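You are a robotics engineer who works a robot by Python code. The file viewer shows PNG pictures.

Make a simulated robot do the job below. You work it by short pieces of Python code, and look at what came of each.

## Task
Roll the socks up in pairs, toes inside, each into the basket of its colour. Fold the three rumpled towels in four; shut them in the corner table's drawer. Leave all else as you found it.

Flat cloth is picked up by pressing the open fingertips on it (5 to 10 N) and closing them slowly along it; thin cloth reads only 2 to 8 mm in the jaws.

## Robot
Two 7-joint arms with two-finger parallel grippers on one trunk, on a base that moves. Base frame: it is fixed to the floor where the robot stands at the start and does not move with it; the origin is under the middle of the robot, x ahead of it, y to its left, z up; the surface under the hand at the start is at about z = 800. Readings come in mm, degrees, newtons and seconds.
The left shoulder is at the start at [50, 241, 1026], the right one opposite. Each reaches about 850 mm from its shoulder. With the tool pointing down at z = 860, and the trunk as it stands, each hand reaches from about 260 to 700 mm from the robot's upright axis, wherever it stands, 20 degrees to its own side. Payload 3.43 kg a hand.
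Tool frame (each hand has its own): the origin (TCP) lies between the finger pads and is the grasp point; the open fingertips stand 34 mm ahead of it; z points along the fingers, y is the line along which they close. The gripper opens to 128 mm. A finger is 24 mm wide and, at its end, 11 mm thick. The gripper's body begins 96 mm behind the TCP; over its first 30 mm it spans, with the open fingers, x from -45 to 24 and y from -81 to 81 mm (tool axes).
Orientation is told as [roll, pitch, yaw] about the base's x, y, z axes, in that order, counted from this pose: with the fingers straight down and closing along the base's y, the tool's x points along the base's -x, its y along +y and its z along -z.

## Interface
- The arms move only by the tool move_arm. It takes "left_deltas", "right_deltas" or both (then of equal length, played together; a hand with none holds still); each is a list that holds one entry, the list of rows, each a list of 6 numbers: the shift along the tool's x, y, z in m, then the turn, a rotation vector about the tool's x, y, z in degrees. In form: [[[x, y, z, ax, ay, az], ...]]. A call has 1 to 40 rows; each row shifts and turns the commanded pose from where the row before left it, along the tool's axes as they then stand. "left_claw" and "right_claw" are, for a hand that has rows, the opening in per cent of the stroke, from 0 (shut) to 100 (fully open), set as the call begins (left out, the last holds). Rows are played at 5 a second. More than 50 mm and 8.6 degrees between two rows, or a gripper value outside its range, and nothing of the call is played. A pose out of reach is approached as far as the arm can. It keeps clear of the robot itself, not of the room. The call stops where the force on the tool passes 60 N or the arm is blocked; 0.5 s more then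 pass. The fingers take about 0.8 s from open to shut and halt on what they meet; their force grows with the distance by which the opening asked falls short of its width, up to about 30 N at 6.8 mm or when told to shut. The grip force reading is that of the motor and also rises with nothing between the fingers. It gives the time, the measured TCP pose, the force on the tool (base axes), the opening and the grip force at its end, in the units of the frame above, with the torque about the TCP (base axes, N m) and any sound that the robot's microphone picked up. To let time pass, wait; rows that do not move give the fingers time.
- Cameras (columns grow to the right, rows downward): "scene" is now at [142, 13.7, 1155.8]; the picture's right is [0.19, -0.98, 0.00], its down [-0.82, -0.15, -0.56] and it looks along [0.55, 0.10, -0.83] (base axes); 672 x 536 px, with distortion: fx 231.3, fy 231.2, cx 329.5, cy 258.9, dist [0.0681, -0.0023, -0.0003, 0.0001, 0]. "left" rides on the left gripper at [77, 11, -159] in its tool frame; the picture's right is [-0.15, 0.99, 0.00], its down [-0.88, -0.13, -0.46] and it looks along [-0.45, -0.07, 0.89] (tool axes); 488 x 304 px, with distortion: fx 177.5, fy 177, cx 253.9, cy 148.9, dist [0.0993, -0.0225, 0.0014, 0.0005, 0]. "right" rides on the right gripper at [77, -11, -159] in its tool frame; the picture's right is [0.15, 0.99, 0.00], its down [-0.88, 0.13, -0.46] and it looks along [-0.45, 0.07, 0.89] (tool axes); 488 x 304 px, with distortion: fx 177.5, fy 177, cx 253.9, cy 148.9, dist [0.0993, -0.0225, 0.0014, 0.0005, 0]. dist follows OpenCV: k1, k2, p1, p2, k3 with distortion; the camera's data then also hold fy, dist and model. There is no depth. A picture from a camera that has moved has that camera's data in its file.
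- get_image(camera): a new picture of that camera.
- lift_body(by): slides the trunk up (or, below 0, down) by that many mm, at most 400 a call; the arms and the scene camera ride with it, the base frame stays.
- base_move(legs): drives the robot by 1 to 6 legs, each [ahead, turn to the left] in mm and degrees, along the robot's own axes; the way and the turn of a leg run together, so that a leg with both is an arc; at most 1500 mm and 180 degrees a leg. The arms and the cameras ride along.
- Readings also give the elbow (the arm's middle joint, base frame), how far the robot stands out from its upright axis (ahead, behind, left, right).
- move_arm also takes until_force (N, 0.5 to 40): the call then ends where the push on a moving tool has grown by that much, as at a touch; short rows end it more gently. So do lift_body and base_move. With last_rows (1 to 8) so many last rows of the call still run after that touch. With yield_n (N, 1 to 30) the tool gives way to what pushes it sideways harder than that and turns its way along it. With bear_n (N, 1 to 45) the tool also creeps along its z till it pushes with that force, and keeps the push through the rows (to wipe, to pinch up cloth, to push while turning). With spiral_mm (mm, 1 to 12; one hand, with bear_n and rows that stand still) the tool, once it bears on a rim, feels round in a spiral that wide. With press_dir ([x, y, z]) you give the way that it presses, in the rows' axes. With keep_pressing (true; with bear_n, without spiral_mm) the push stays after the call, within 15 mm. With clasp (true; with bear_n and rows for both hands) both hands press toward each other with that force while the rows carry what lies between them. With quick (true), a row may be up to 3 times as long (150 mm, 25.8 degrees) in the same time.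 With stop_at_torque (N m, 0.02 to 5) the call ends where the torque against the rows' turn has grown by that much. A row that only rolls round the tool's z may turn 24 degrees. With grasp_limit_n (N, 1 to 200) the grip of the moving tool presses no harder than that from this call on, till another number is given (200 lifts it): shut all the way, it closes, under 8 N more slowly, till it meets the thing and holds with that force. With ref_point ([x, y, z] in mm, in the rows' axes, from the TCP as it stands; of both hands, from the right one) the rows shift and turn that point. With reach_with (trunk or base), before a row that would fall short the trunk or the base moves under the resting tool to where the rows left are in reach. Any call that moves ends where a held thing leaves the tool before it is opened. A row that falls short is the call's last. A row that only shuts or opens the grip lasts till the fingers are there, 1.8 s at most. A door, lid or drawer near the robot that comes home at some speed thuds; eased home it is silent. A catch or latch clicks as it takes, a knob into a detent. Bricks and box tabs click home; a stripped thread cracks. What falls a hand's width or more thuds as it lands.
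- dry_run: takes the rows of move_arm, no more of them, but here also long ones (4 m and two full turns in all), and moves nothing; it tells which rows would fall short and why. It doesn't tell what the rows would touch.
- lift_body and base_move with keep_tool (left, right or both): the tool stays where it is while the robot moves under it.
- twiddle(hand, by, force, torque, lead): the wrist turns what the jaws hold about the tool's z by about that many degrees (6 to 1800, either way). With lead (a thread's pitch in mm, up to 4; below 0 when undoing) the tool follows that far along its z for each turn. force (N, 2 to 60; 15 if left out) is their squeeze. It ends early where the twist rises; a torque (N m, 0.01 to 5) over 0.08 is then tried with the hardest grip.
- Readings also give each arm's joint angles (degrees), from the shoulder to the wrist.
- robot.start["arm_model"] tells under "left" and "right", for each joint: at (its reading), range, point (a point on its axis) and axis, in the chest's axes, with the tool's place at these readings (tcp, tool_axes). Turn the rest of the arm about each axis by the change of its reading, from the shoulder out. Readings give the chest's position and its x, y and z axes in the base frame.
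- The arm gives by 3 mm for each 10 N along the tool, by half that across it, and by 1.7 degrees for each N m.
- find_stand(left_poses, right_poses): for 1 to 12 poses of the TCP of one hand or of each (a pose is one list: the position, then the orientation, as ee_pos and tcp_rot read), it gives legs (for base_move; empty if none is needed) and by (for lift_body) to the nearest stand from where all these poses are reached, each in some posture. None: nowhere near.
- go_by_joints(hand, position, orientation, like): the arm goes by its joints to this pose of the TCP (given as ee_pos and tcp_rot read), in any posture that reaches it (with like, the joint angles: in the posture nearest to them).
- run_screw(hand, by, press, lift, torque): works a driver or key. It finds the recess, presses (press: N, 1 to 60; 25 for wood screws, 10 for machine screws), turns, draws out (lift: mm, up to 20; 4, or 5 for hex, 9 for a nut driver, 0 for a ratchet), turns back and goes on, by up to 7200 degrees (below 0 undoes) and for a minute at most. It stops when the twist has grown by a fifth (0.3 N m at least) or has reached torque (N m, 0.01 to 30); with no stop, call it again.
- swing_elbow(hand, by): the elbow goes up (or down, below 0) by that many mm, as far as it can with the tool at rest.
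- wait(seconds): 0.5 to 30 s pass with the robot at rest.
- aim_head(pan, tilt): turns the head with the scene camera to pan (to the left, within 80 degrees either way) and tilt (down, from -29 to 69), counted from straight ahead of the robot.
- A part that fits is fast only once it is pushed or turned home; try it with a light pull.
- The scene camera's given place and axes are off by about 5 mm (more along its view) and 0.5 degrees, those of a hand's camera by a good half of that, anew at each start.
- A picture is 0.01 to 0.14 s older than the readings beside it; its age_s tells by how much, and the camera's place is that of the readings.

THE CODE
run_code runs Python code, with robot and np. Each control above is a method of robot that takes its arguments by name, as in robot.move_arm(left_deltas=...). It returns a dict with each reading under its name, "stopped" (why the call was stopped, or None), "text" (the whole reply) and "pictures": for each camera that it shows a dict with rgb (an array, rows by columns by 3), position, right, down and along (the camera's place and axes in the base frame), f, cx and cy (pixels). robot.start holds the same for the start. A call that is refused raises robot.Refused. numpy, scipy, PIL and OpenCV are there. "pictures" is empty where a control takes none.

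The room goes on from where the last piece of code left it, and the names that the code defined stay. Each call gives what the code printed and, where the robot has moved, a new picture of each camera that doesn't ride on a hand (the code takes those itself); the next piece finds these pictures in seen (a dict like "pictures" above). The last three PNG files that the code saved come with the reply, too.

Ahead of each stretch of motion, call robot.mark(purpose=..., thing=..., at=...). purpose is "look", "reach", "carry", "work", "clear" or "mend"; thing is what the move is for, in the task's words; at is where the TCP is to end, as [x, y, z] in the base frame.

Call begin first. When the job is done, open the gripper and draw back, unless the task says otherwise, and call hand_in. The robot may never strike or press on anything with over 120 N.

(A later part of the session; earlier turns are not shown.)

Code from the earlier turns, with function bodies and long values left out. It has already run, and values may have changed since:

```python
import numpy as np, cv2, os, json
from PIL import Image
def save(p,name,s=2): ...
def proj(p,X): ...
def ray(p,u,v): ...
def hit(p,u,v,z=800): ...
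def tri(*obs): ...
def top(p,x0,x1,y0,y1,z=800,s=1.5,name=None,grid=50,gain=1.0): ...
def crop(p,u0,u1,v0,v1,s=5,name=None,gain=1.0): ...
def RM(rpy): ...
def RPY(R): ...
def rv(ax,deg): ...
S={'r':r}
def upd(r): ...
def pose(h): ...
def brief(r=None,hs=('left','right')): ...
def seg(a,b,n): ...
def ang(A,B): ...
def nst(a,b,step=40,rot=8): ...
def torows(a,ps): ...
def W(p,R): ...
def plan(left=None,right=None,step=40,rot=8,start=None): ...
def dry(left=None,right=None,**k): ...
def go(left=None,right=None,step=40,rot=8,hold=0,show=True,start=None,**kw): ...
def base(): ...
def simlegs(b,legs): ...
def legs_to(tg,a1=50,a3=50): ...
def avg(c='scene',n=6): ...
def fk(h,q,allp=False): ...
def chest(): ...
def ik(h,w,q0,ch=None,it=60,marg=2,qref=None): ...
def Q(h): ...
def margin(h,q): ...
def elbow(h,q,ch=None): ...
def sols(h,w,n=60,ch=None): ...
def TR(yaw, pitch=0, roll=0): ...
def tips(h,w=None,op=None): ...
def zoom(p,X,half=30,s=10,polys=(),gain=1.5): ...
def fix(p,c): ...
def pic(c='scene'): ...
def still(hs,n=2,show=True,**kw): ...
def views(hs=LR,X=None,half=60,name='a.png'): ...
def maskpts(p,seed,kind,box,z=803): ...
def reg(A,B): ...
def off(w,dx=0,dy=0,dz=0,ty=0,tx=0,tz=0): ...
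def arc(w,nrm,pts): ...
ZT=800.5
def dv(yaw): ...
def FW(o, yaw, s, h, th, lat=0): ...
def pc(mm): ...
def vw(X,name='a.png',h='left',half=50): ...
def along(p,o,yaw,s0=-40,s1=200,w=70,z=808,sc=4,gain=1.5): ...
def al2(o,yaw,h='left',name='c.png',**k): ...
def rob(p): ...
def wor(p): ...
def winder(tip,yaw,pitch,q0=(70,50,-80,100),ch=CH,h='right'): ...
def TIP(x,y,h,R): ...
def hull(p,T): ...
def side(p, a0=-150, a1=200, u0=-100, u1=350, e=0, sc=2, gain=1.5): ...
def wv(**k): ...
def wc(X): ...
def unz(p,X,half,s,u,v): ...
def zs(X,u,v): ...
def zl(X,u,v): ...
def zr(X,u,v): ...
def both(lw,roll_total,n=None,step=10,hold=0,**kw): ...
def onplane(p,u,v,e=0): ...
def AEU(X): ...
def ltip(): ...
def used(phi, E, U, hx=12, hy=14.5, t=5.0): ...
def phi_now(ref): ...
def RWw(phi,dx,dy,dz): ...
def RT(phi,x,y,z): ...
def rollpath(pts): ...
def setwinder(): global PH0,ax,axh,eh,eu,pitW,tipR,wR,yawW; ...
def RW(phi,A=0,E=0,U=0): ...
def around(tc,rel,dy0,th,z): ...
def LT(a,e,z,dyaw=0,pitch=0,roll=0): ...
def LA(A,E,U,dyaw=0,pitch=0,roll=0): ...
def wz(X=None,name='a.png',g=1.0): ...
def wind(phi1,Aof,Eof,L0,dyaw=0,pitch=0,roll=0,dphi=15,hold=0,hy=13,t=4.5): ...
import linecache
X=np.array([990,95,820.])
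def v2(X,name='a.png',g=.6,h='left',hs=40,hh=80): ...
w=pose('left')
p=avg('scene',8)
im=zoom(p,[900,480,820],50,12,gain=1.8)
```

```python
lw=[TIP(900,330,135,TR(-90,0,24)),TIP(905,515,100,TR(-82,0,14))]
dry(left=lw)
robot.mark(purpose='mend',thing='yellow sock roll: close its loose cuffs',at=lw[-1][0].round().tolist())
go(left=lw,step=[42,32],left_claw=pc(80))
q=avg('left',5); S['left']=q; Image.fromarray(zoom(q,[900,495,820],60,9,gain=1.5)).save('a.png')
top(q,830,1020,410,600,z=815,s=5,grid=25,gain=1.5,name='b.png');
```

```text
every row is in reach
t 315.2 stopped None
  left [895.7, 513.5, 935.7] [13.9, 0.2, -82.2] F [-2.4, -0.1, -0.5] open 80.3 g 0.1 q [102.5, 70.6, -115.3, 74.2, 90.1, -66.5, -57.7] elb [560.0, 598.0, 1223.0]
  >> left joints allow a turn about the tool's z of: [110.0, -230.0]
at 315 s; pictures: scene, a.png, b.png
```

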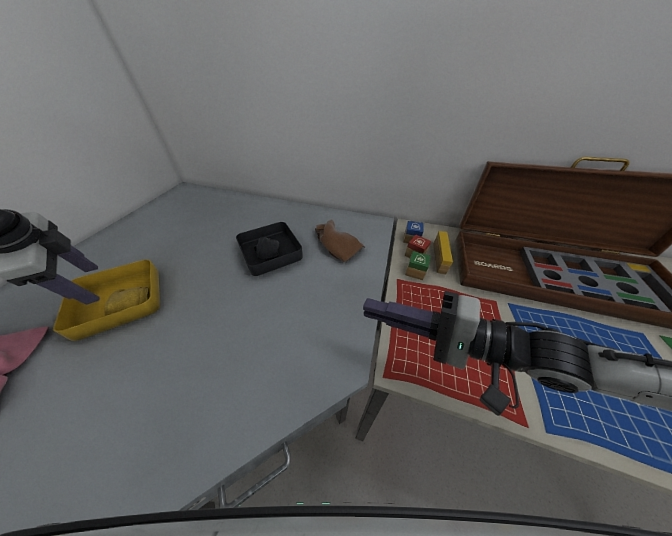

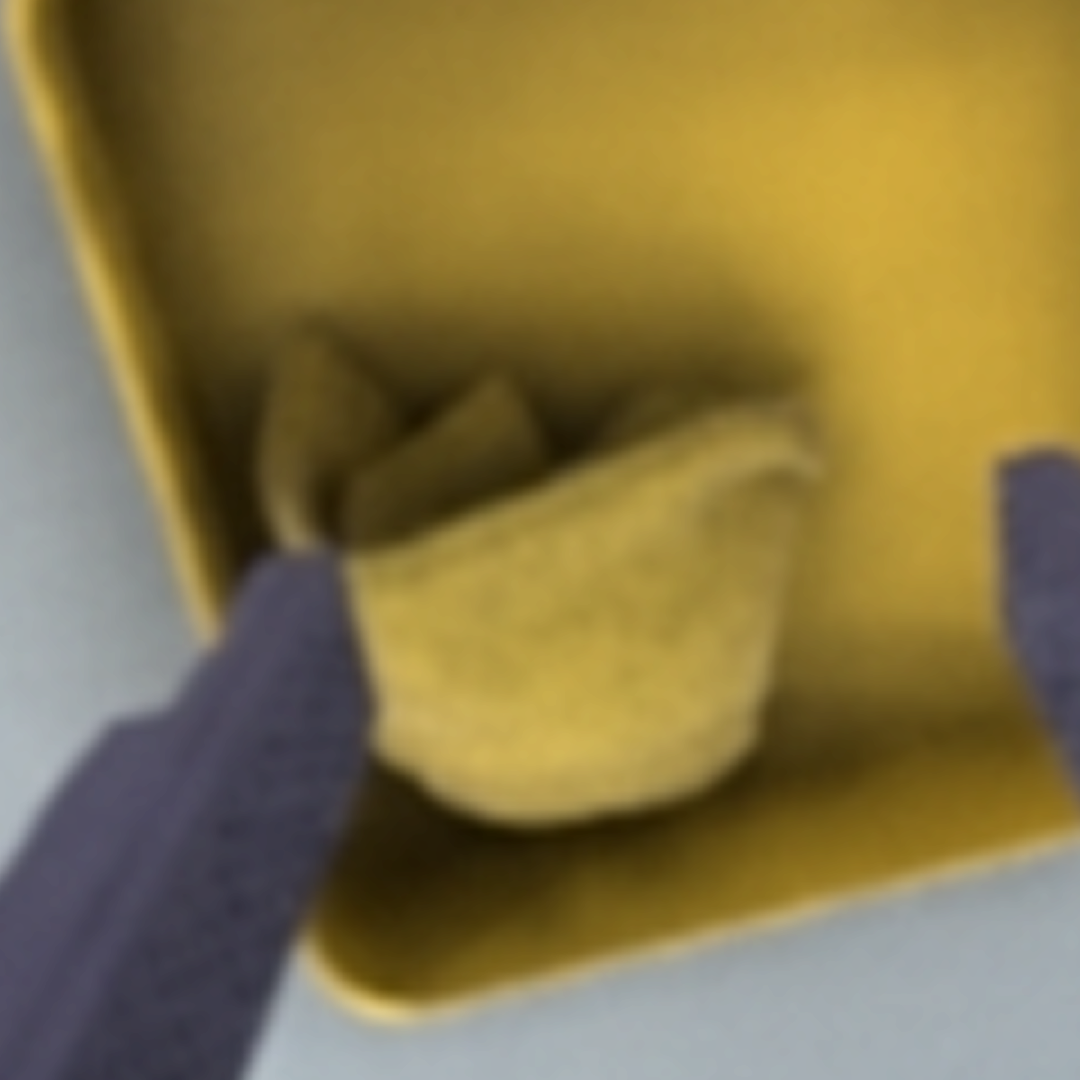

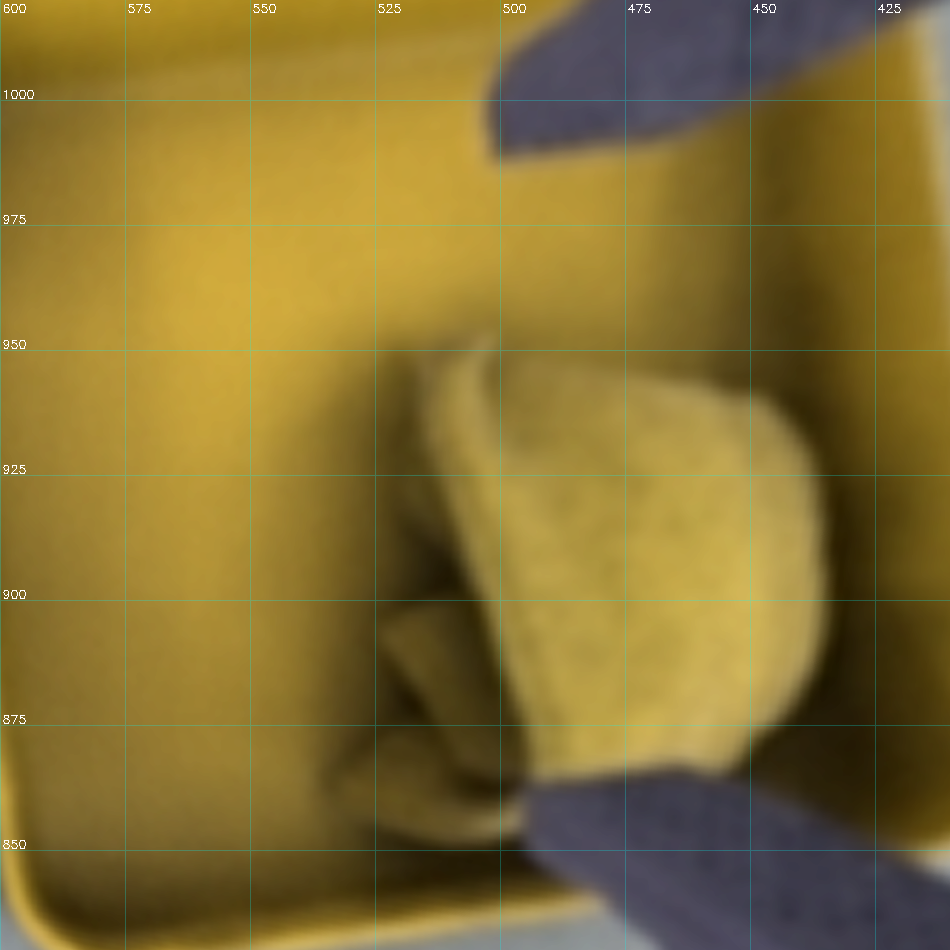

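```python
q=avg('left',16); S['left']=q; qY1=q
im=zoom(q,[900,495,820],40,14,gain=1.0).astype(float)
g=im.mean(2); g=np.log(g+4); g=(g-np.percentile(g,1))/(np.percentile(g,99)-np.percentile(g,1))
g=g+1.5*(g-cv2.GaussianBlur(g,(0,0),25))
Image.fromarray((np.clip(g,0,1)*255).astype(np.uint8)).save('a.png')
p=avg('scene',8); S['p']=p
Image.fromarray(np.hstack([top(q,820,1040,400,620,z=846,s=3.5,grid=25,gain=1.5),top(p,820,1040,400,620,z=846,s=3.5,grid=25,gain=1.6)])).save('b.png')
im=np.hstack([top(p,890,1110,-10,210,z=825,s=3.5,grid=25,gain=3.0),top(p,820,1040,400,620,z=825,s=3.5,grid=25,gain=1.6)]); Image.fromarray(im).save('c.png'); print(q['position'],p['position'])
```

```text
[ 857.9  585.5 1093.4] [ 362.9  108.3 1350.7]
at 315 s; pictures: a.png, b.png, c.png
```

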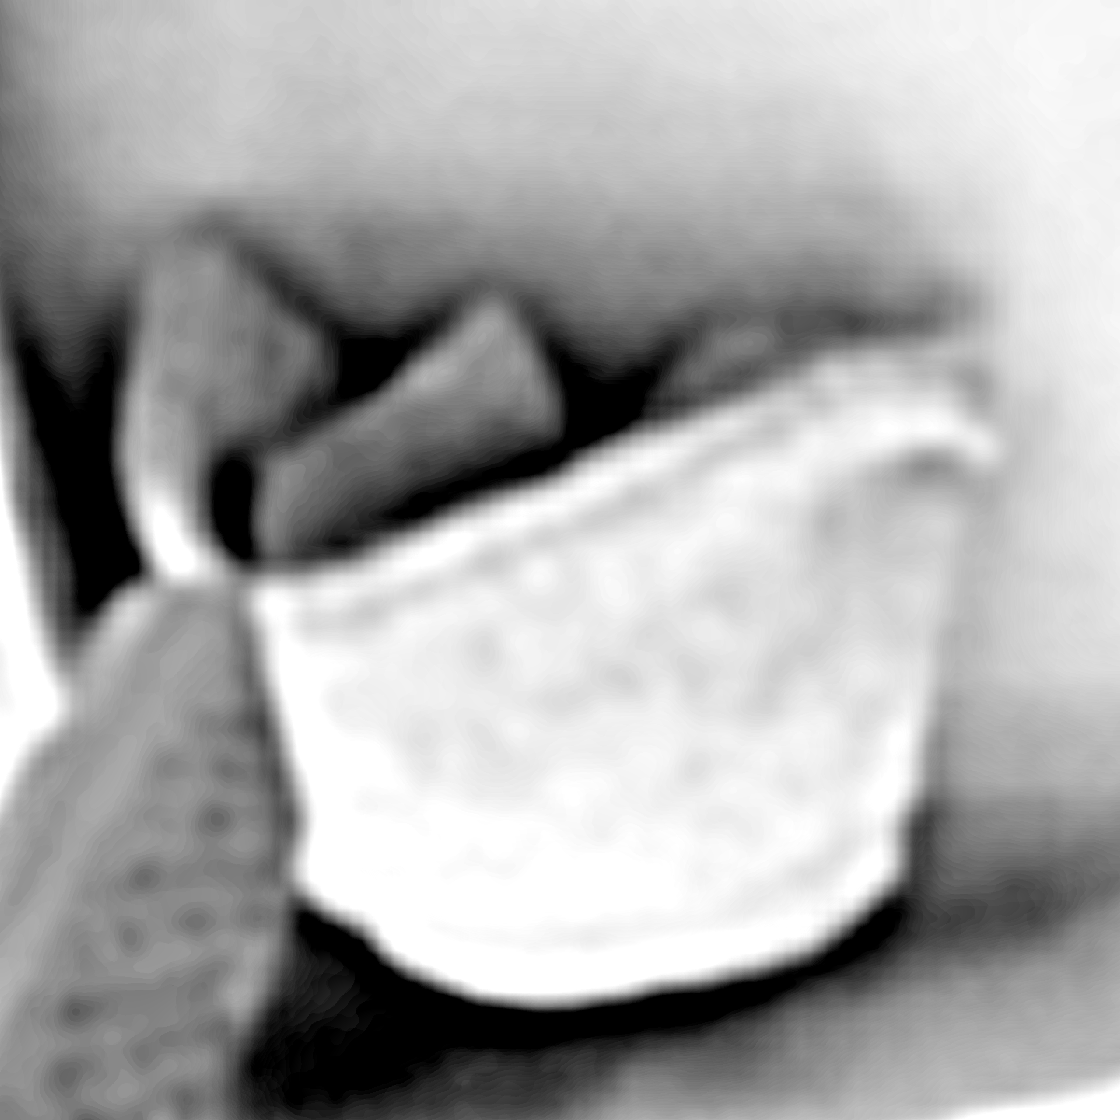

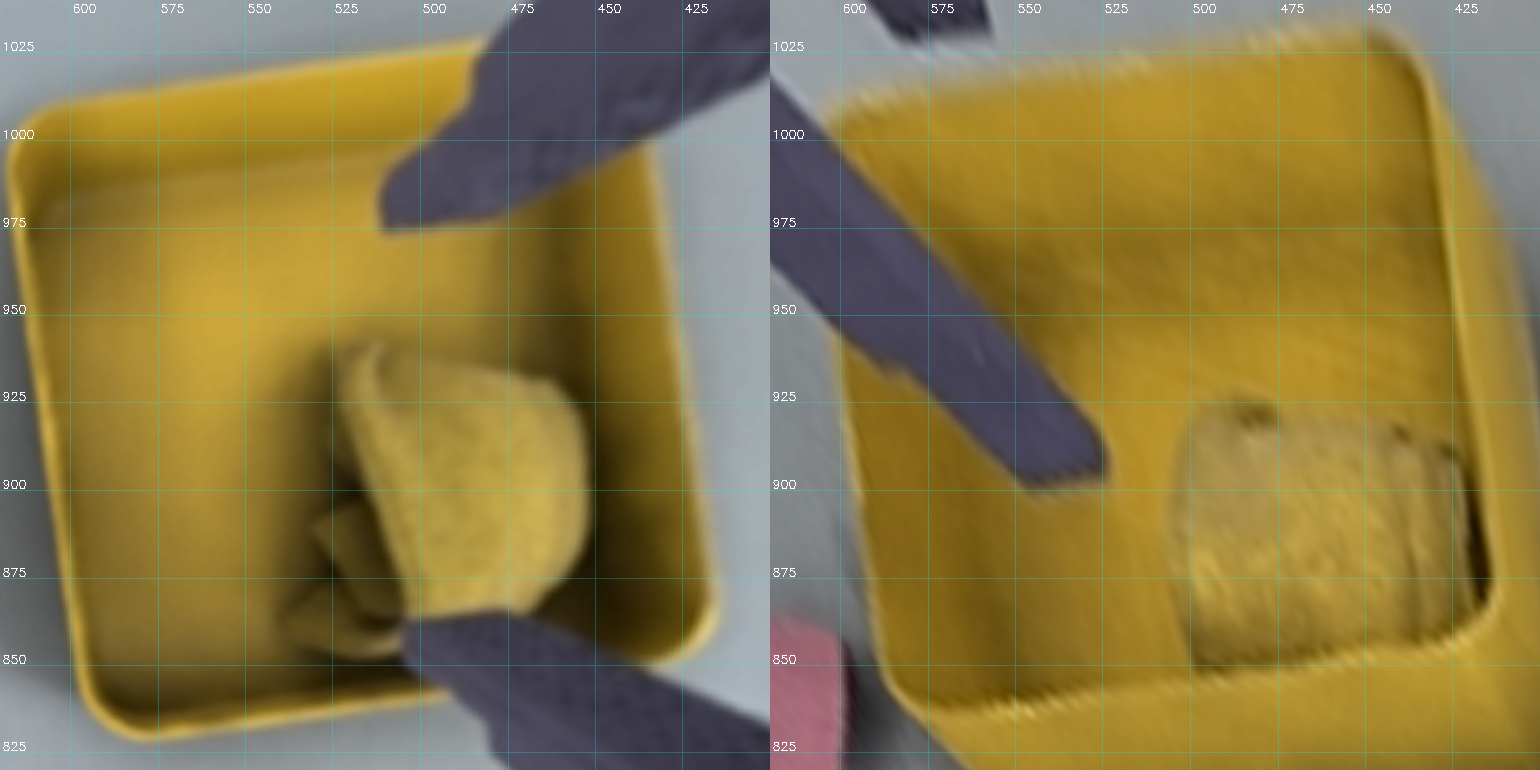

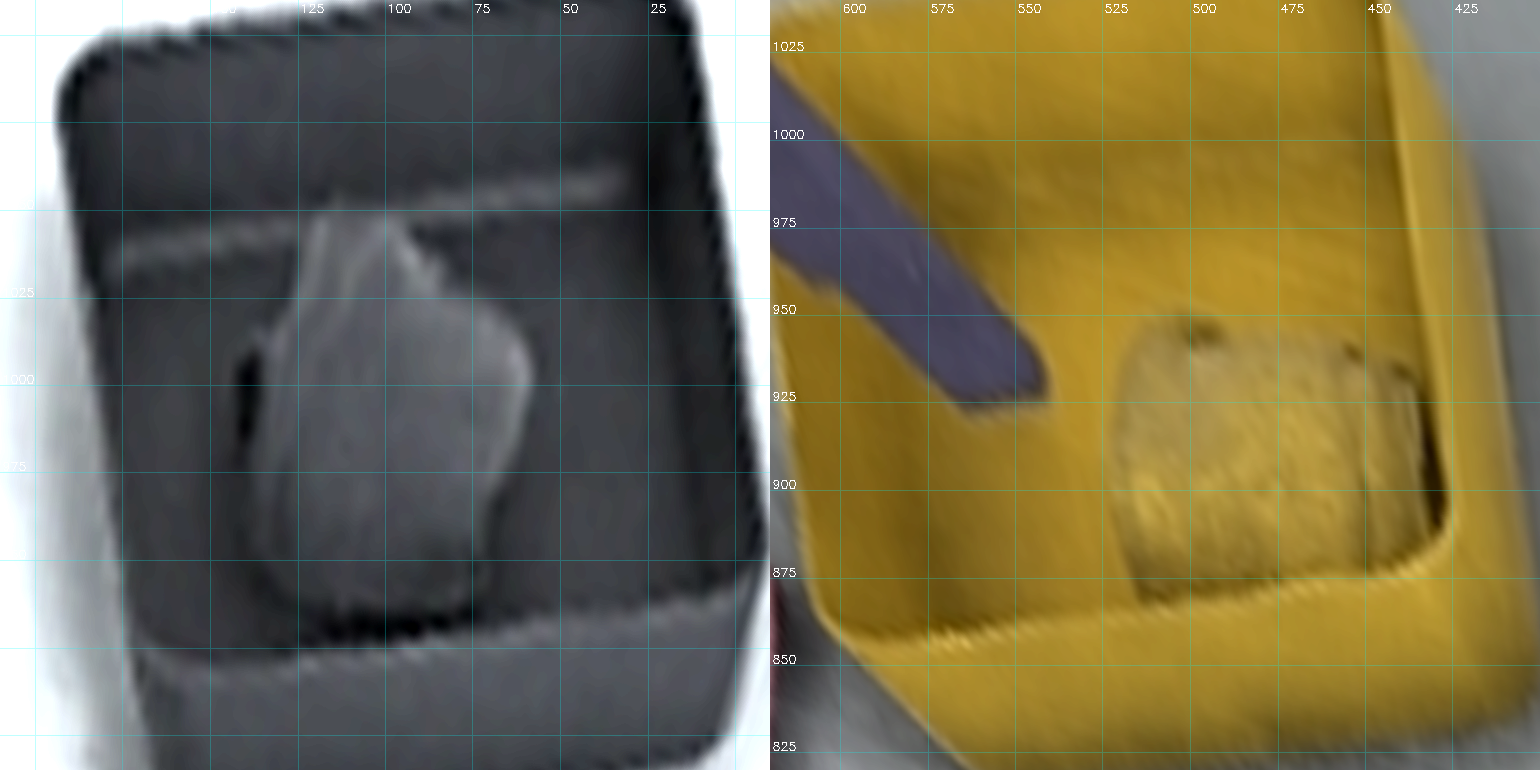

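```python
RG=TR(-82,0,2)
lw=[TIP(918,494,55,TR(-82,0,4)),TIP(919,492,14,RG)]
dry(left=lw)
robot.mark(purpose='mend',thing='yellow sock roll: take it out to wind it again',at=lw[-1][0].round().tolist())
go(left=lw,step=[20,10],left_claw=pc(78))
q1=pic('left')
still(['left'],4,left_claw=0,grasp_limit_n=200)
q2=pic('left')
go(left=[TIP(919,492,60,RG),TIP(905,475,135,TR(-88,0,6))],step=[12,25])
for cc in('scene','left'): S[cc]=avg(cc,3)
Image.fromarray(np.hstack([zoom(q1,[915,490,820],70,5),zoom(q2,[915,490,820],70,5)])).save('b.png')
v2(ltip(),g=1,hs=50,hh=66)
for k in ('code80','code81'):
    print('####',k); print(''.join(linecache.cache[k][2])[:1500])
```

```text
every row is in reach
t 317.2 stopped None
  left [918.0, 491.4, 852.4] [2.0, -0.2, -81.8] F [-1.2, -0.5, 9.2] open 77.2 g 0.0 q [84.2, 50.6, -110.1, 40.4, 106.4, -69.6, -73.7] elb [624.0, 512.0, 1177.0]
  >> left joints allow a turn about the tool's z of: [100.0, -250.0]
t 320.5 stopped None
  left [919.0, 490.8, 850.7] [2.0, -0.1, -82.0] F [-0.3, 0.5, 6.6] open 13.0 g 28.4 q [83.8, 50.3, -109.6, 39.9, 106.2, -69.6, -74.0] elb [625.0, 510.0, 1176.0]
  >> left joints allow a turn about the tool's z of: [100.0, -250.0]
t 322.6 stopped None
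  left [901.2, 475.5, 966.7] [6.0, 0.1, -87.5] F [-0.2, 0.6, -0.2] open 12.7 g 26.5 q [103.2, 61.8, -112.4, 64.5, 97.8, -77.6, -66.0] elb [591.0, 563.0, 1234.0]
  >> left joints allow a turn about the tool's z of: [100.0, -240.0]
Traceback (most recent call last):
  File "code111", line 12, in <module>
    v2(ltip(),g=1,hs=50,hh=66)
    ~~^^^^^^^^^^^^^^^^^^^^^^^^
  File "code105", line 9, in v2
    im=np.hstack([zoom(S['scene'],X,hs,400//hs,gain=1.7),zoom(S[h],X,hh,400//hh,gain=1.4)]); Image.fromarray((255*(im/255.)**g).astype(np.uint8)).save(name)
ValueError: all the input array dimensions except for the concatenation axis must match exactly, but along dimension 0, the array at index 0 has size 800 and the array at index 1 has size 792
at 323 s; pictures: scene, b.png
```

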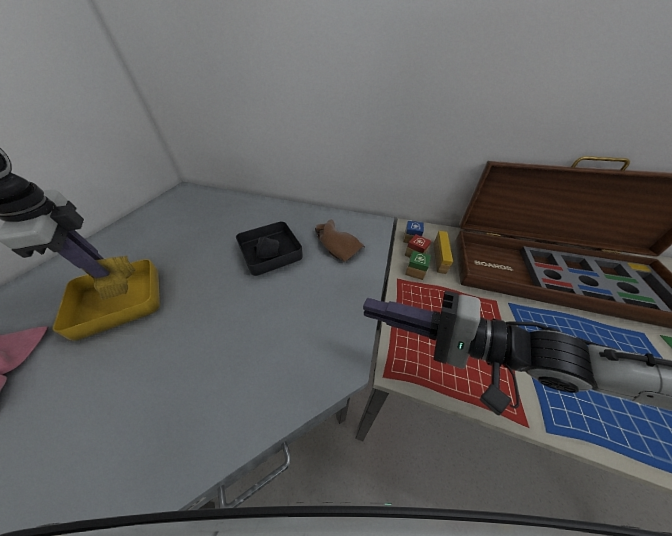

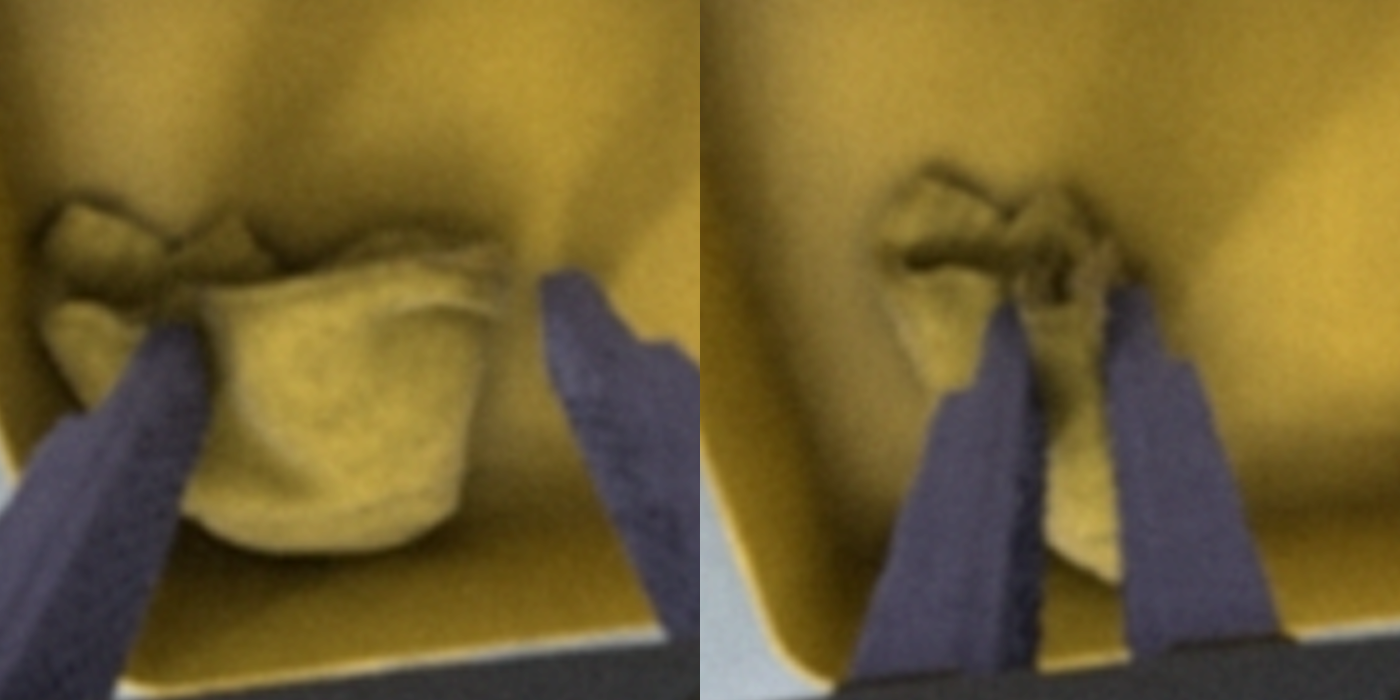

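```python
def v2(X,name='a.png',g=1.0,h='left',hs=40,hh=80,N=800):
    for cc in('scene',h): S[cc]=avg(cc,3)
    S['p']=S['scene']; X=np.array(X,float)
    im=np.hstack([cv2.resize(zoom(S['scene'],X,hs,N//2//hs,gain=1.7),(N,N)),cv2.resize(zoom(S[h],X,hh,N//2//hh,gain=1.4),(N,N))]); Image.fromarray((255*(im/255.)**g).astype(np.uint8)).save(name)
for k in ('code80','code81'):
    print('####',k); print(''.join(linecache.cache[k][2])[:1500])
lw=[TIP(790,360,130,TR(-98,0,4)),TIP(680,215,95,TR(-110,0,0))]
dry(left=lw)
robot.mark(purpose='mend',thing='yellow socks: lay them out on the table',at=lw[-1][0].round().tolist())
go(left=lw,step=40)
v2(ltip(),hs=40,hh=66)
```

```text
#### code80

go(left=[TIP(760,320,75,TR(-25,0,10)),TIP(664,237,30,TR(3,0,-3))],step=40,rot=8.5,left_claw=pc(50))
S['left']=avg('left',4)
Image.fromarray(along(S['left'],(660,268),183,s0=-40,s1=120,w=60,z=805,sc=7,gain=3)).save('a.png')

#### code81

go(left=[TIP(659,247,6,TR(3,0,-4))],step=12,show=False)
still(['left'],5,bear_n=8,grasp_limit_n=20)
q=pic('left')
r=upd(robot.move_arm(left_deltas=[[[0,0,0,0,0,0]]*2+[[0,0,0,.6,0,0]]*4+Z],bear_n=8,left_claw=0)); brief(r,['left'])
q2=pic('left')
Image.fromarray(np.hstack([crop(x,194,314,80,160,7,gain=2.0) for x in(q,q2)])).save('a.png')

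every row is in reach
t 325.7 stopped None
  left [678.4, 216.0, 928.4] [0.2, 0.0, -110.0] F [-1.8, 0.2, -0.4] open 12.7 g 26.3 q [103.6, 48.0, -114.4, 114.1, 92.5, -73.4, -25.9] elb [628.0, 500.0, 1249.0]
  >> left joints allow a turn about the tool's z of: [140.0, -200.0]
at 326 s; pictures: scene, a.png
```

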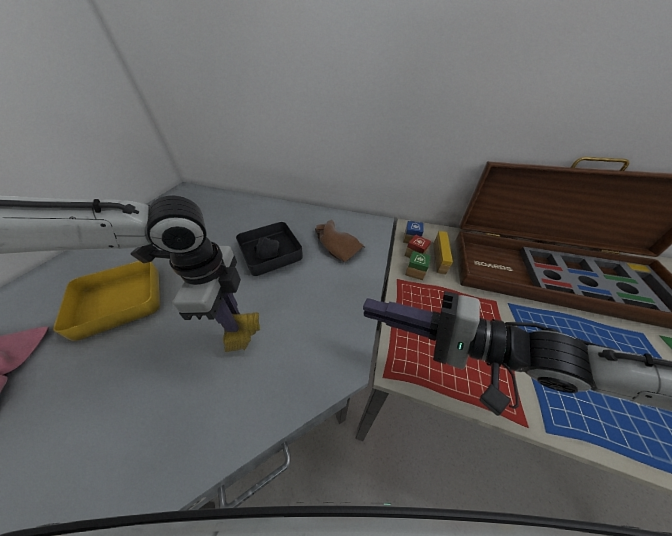

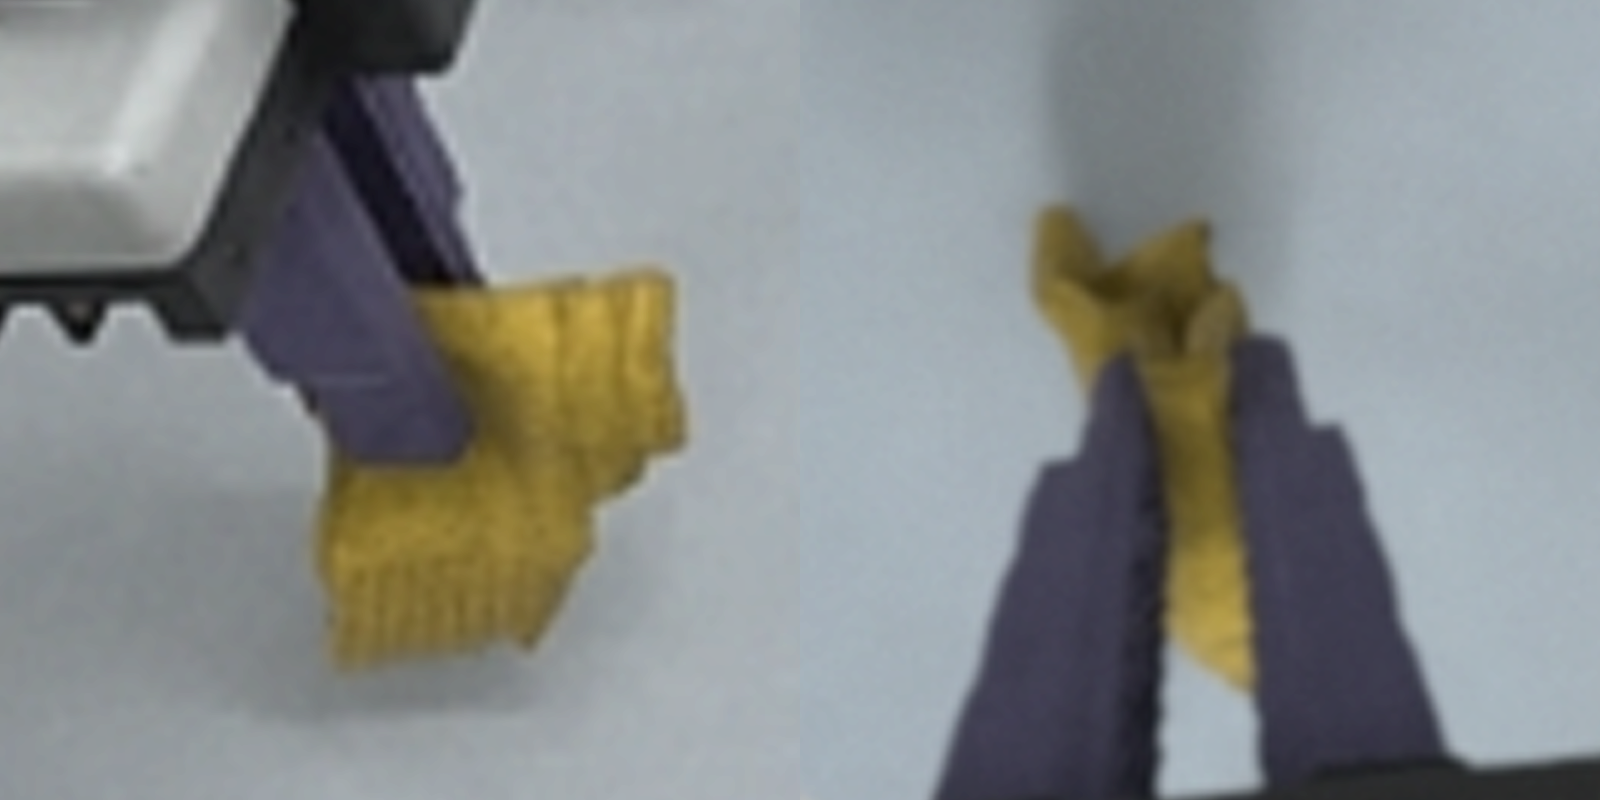

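```python
d=np.array([np.cos(np.radians(-20)),np.sin(np.radians(-20))]); o=np.array([680,215.])
def LP(s,h,ro): return TIP(*(o+s*d),h,TR(-110,0,ro))
lw=[LP(-15,85,-25),LP(-10,62,-38),LP(20,52,-40),LP(48,36,-42),LP(64,24,-42)]
dry(left=lw)
go(left=lw,step=[15,15,10,10,8],rot=7)
v2(ltip(),hs=40,hh=66)
```

```text
left hand would fall short: row 8, 9 (row 8: joint 6 at its end (1 is at the shoulder); short by 6.0 mm and 0.0 degrees; no clear posture reaches the last pose from here; it does with the base 100.0 mm ahead and 0.0 to the left; it does with the tool turned by [7.0, -25.0, -14.0] degrees about the base axes; with reach_with the robot looks for a place from which the rows are in reach)
t 332.1 stopped None
  left [742.1, 191.4, 864.8] [-41.7, 0.1, -110.5] F [1.5, 0.1, 0.0] open 12.4 g 25.6 q [76.0, 1.3, -109.8, 9.6, 113.2, -114.2, -81.8] elb [626.0, 256.0, 1124.0]
  >> left hand out of reach, approached as far as the arm can: row 14 (row 14: joint 6 at its end (1 is at the shoulder); short by 6.0 mm and 0.0 degrees) | left joints allow a turn about the tool's z of: [90.0, -250.0]
at 332 s; pictures: scene, a.png
```

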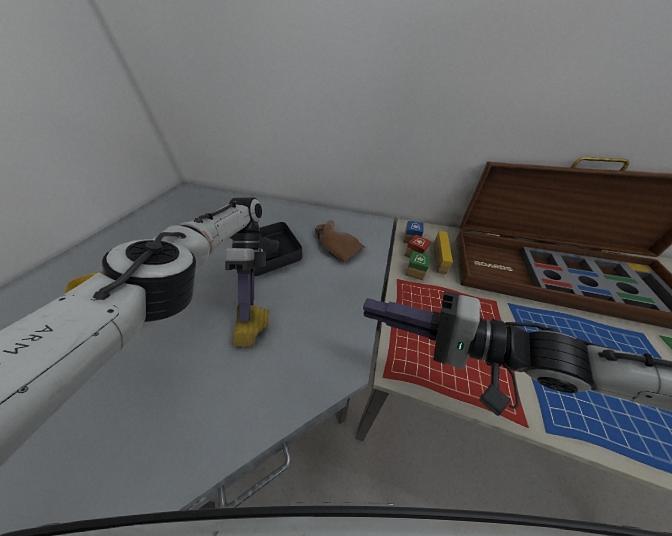

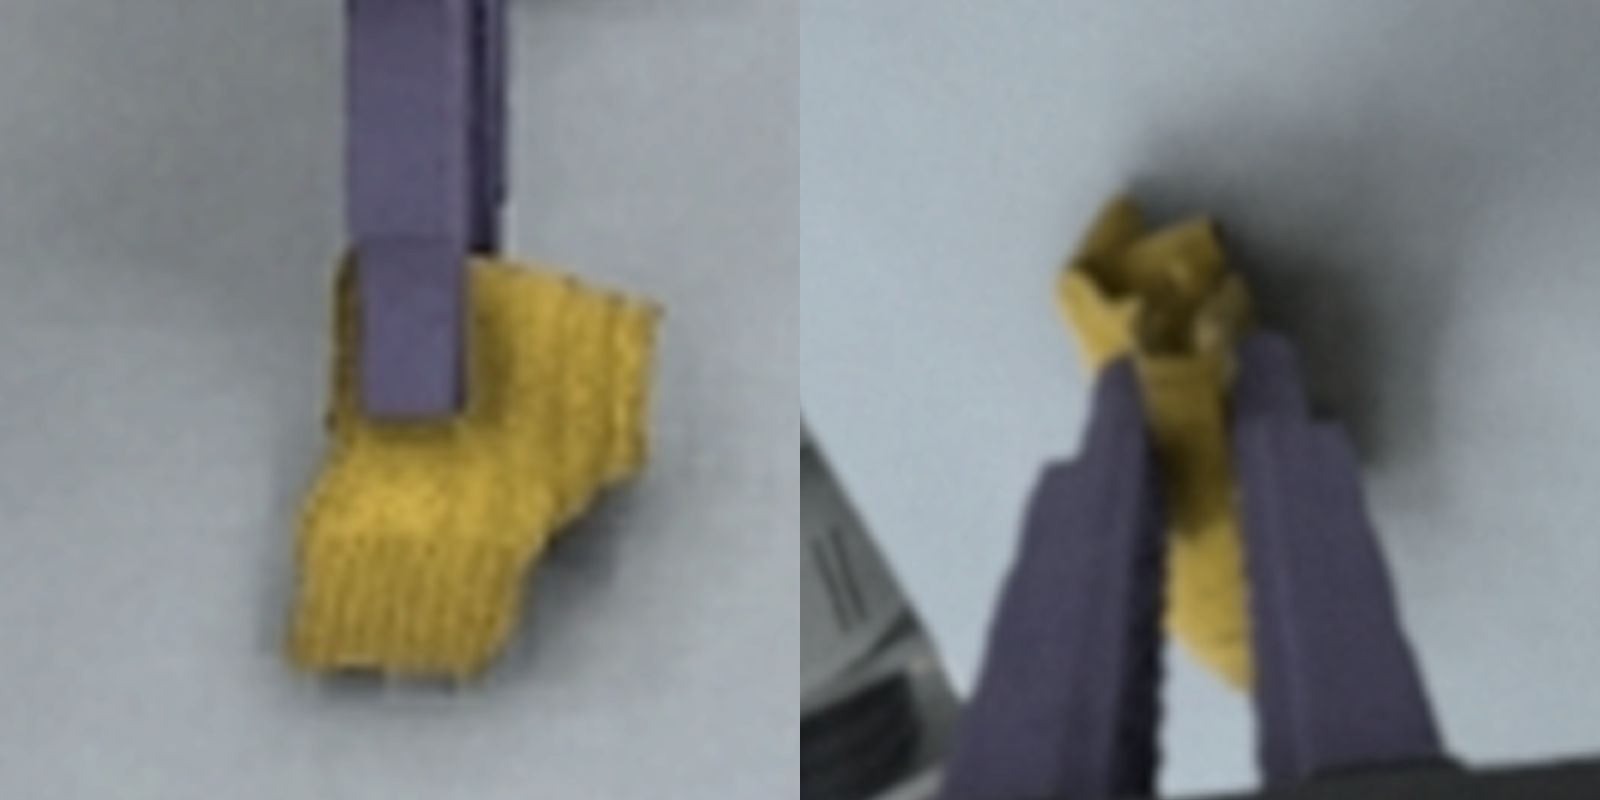

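```python
X=ltip(); print(X)
def uz(c,X,u,v,hs=40,hh=66,N=800):
    if c=='scene': s=N//2//hs; k=2*hs*s/N; return unz(S['scene'],X,hs,s,u*k,v*k)
    s=N//2//hh; k=2*hh*s/N; return unz(S[c],X,hh,s,(u-N)*k,v*k)
print(tri(uz('scene',X,290,665),uz('left',X,1128,190)), hit(*uz('scene',X,290,665),801),hit(*uz('scene',X,480,675),801),hit(*uz('left',X,1128,190),801),hit(*uz('left',X,1210,220),801))
s0=(X[:2]-o)@d; print(s0)
lw=[LP(s0+18,36,-32),LP(s0+36,27,-27),LP(s0+46,20,-25)]
dry(left=lw)
```

```text
[720.93002215 199.36243229 839.41434047]
(array([685.51410191, 241.38432728, 802.38239203]), [3.1, 3.1]) [686.17773722 238.48857769 801.        ] [667.17500424 196.34661214 801.        ] [683.12618911 244.70855681 801.        ] [703.86643566 230.64709167 801.        ]
43.81000293397283
every row is in reach
at 332 s; pictures: scene
```

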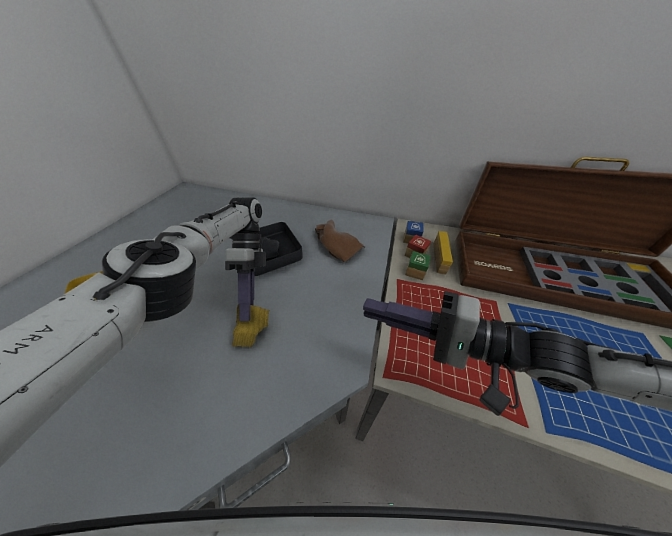

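```python
go(left=lw,step=7,rot=4)
v2(ltip(),hs=40,hh=66)
```

```text
t 334.2 stopped None
  left [776.9, 179.5, 851.2] [-25.1, 0.0, -109.8] F [-0.5, 1.0, 0.1] open 12.4 g 24.7 q [84.0, 15.6, -113.2, 41.0, 115.4, -92.6, -67.4] elb [654.0, 328.0, 1165.0]
  >> left joints allow a turn about the tool's z of: [100.0, -240.0]
at 334 s; pictures: scene, a.png
```

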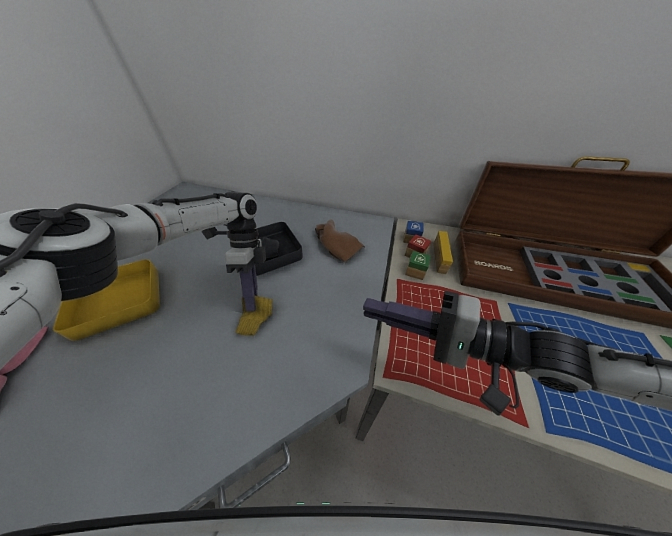

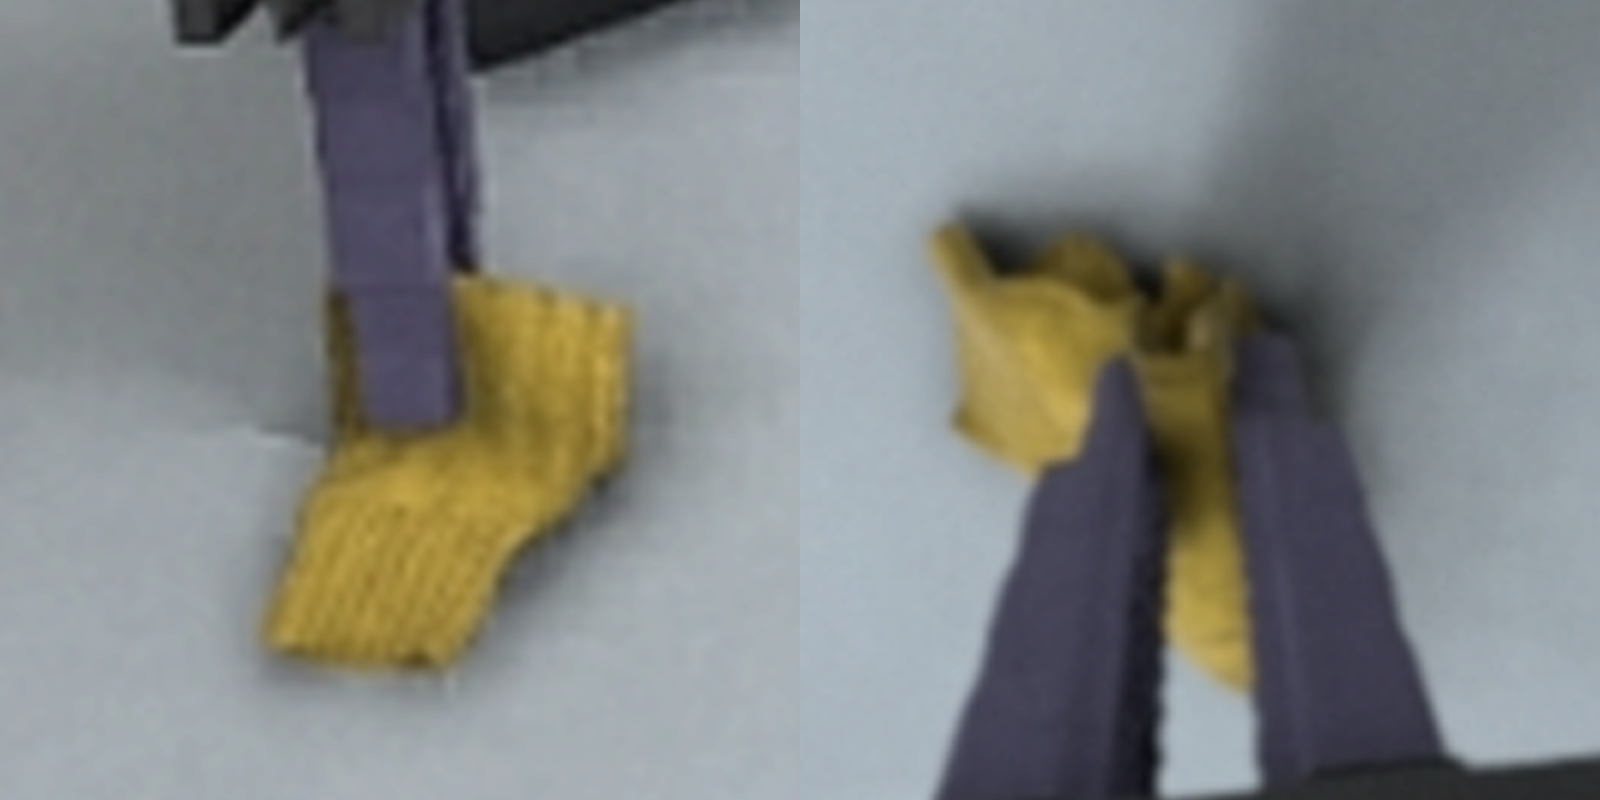

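```python
s0=(ltip()[:2]-o)@d
lw=[LP(s0,60,-15),LP(s0,85,15),LP(s0,72,35)]
def safe(left=None,right=None,**kw):
    t=robot.dry_run(**{k:[v[0][:40]] for k,v in plan(left,right,step=60,rot=12).items()})['text']
    if 'every row is in reach' not in t: print('NOT MOVED:',t); return None
    return go(left=left,right=right,**kw)
safe(left=lw,step=20)
v2(ltip(),hs=40,hh=66)
```

```text
t 336.7 stopped None
  left [745.5, 191.7, 900.2] [34.6, -0.3, -109.7] F [-1.8, -0.8, 1.2] open 11.8 g 23.3 q [100.6, 48.8, -125.7, 124.2, 40.3, -60.3, 5.5] elb [628.0, 505.0, 1233.1]
  >> left joints allow a turn about the tool's z of: [190.0, -260.0]
at 337 s; pictures: scene, a.png
```

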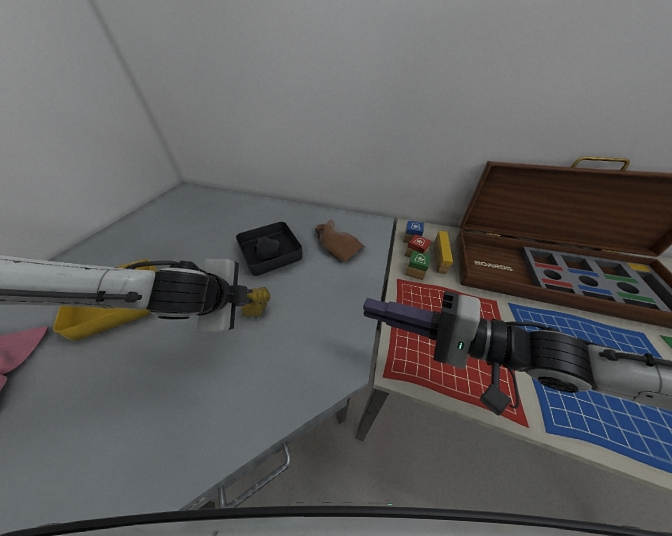

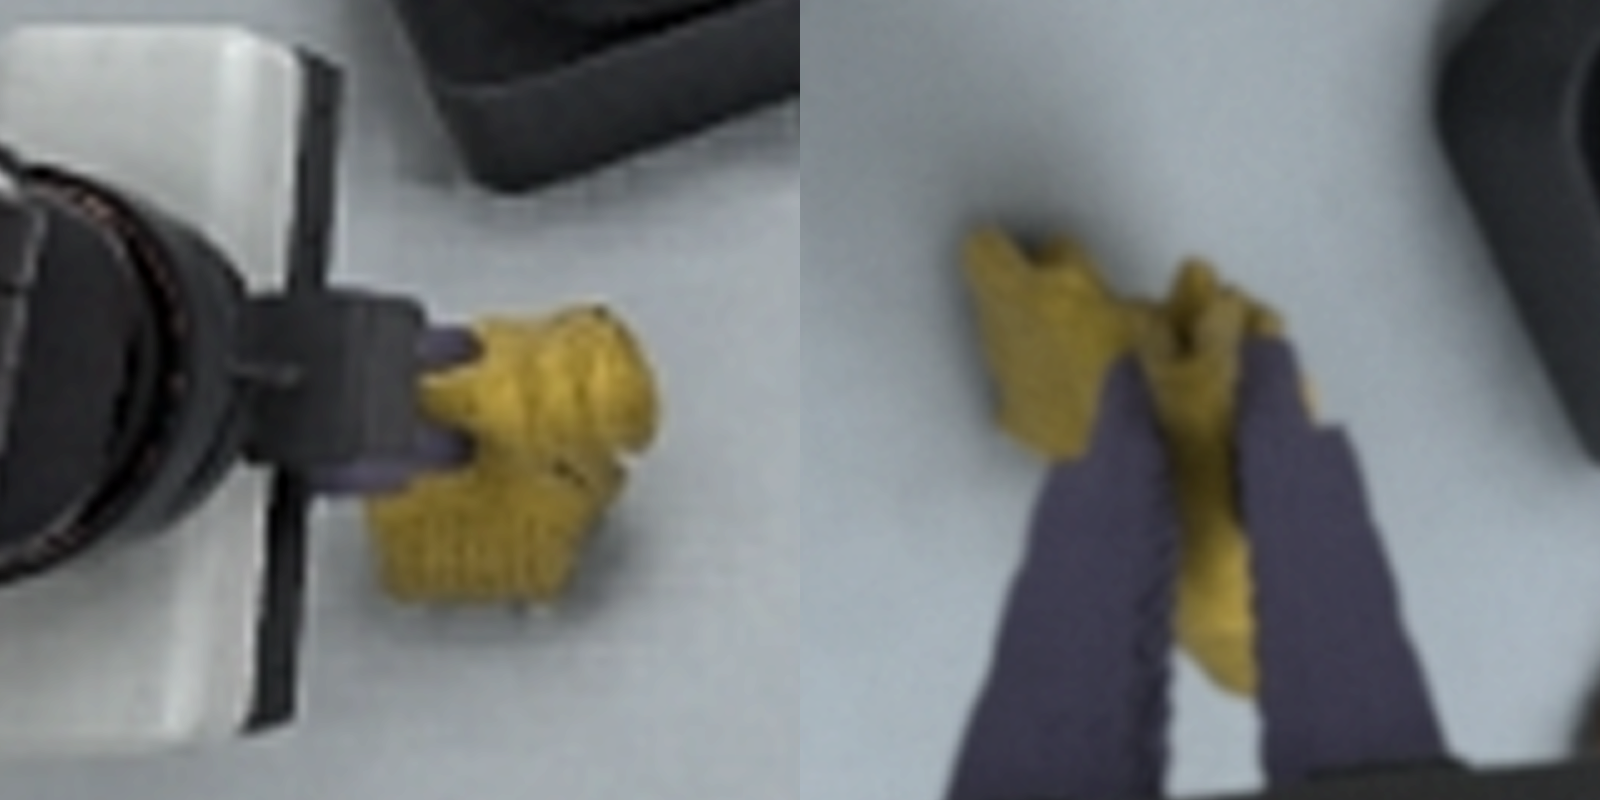

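```python
X=ltip(); n_=np.array([-d[1],d[0]])
def sl(P): return np.array([(P[:2]-X[:2])@d,(P[:2]-X[:2])@n_,P[2]-ZT]).round(1)
a,e=tri(uz('scene',X,390,600),uz('left',X,985,228)); print(sl(a),e,sl(X))
for z in(803,810,820): print(sl(hit(*uz('left',X,1065,237),z)),sl(hit(*uz('left',X,985,228),z)),sl(hit(*uz('scene',X,390,600),z)))
Image.fromarray(zoom(avg('right',3),X,50,8)).save('b.png')
```

```text
[ -2.2  24.2 -13.4] [0.2, 0.2] [ 0.   0.  71.7]
[10.8 20.7  2.5] [-8.2 27.4  2.5] [-12.2  17.6   2.5]
[ 7.5 22.4  9.5] [-11.   28.9   9.5] [-16.5  14.7   9.5]
[ 2.8 24.8 19.5] [-14.9  31.   19.5] [-22.7  10.6  19.5]
at 340 s; pictures: b.png
```

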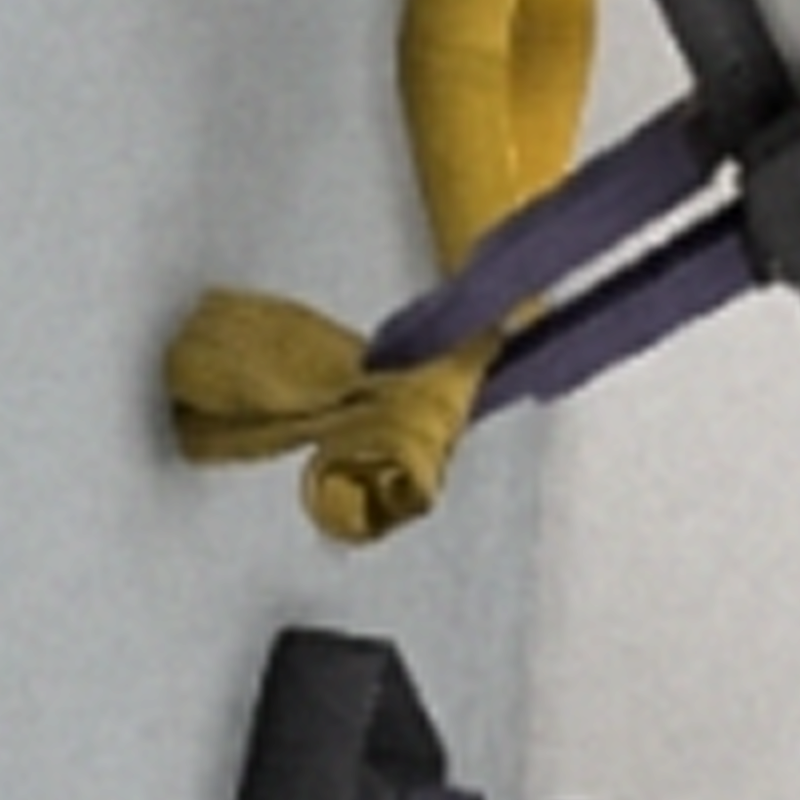

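```python
q=avg('right',16); im=zoom(q,X+[10,-25,-10],28,18,gain=2.2); Image.fromarray(im).save('a.png'); print(np.linalg.norm(q['position']-X))
psi=30; dpsi=np.array([np.cos(np.radians(psi)),np.sin(np.radians(psi))]); xt=np.array([dpsi[1],-dpsi[0]]); cY=np.array([930,514.])
def YP(s,h,le,lat=18): return TIP(*(cY+s*dpsi+lat*xt),h,TR(psi+90-360,0,-le))
print(YP(0,0,0)[1][:,0],YP(0,0,30)[1][:,2])
lw=[TIP(775,250,125,TR(-150,0,12)),TIP(830,400,145,TR(-205,0,-4)),YP(-35,130,10),YP(-35,78,10),YP(-15,66,12),YP(8,56,22),YP(25,40,38),YP(32,27,50)]
print(robot.dry_run(**plan(lw,step=80,rot=14))['text'])
```

```text
501.88344799564595
[ 0.5       -0.8660254  0.       ] [ 0.4330127  0.25      -0.8660254]
left hand would fall short: row 10, 11, 12, 13, 14, 15, 16, 17, 18 (row 10: joint 7 at its end (1 is at the shoulder); short by 15.0 mm and 5.0 degrees; another posture of the arm reaches the last pose; with reach_with the robot looks for a place from which the rows are in reach)
at 341 s; pictures: scene, a.png
```

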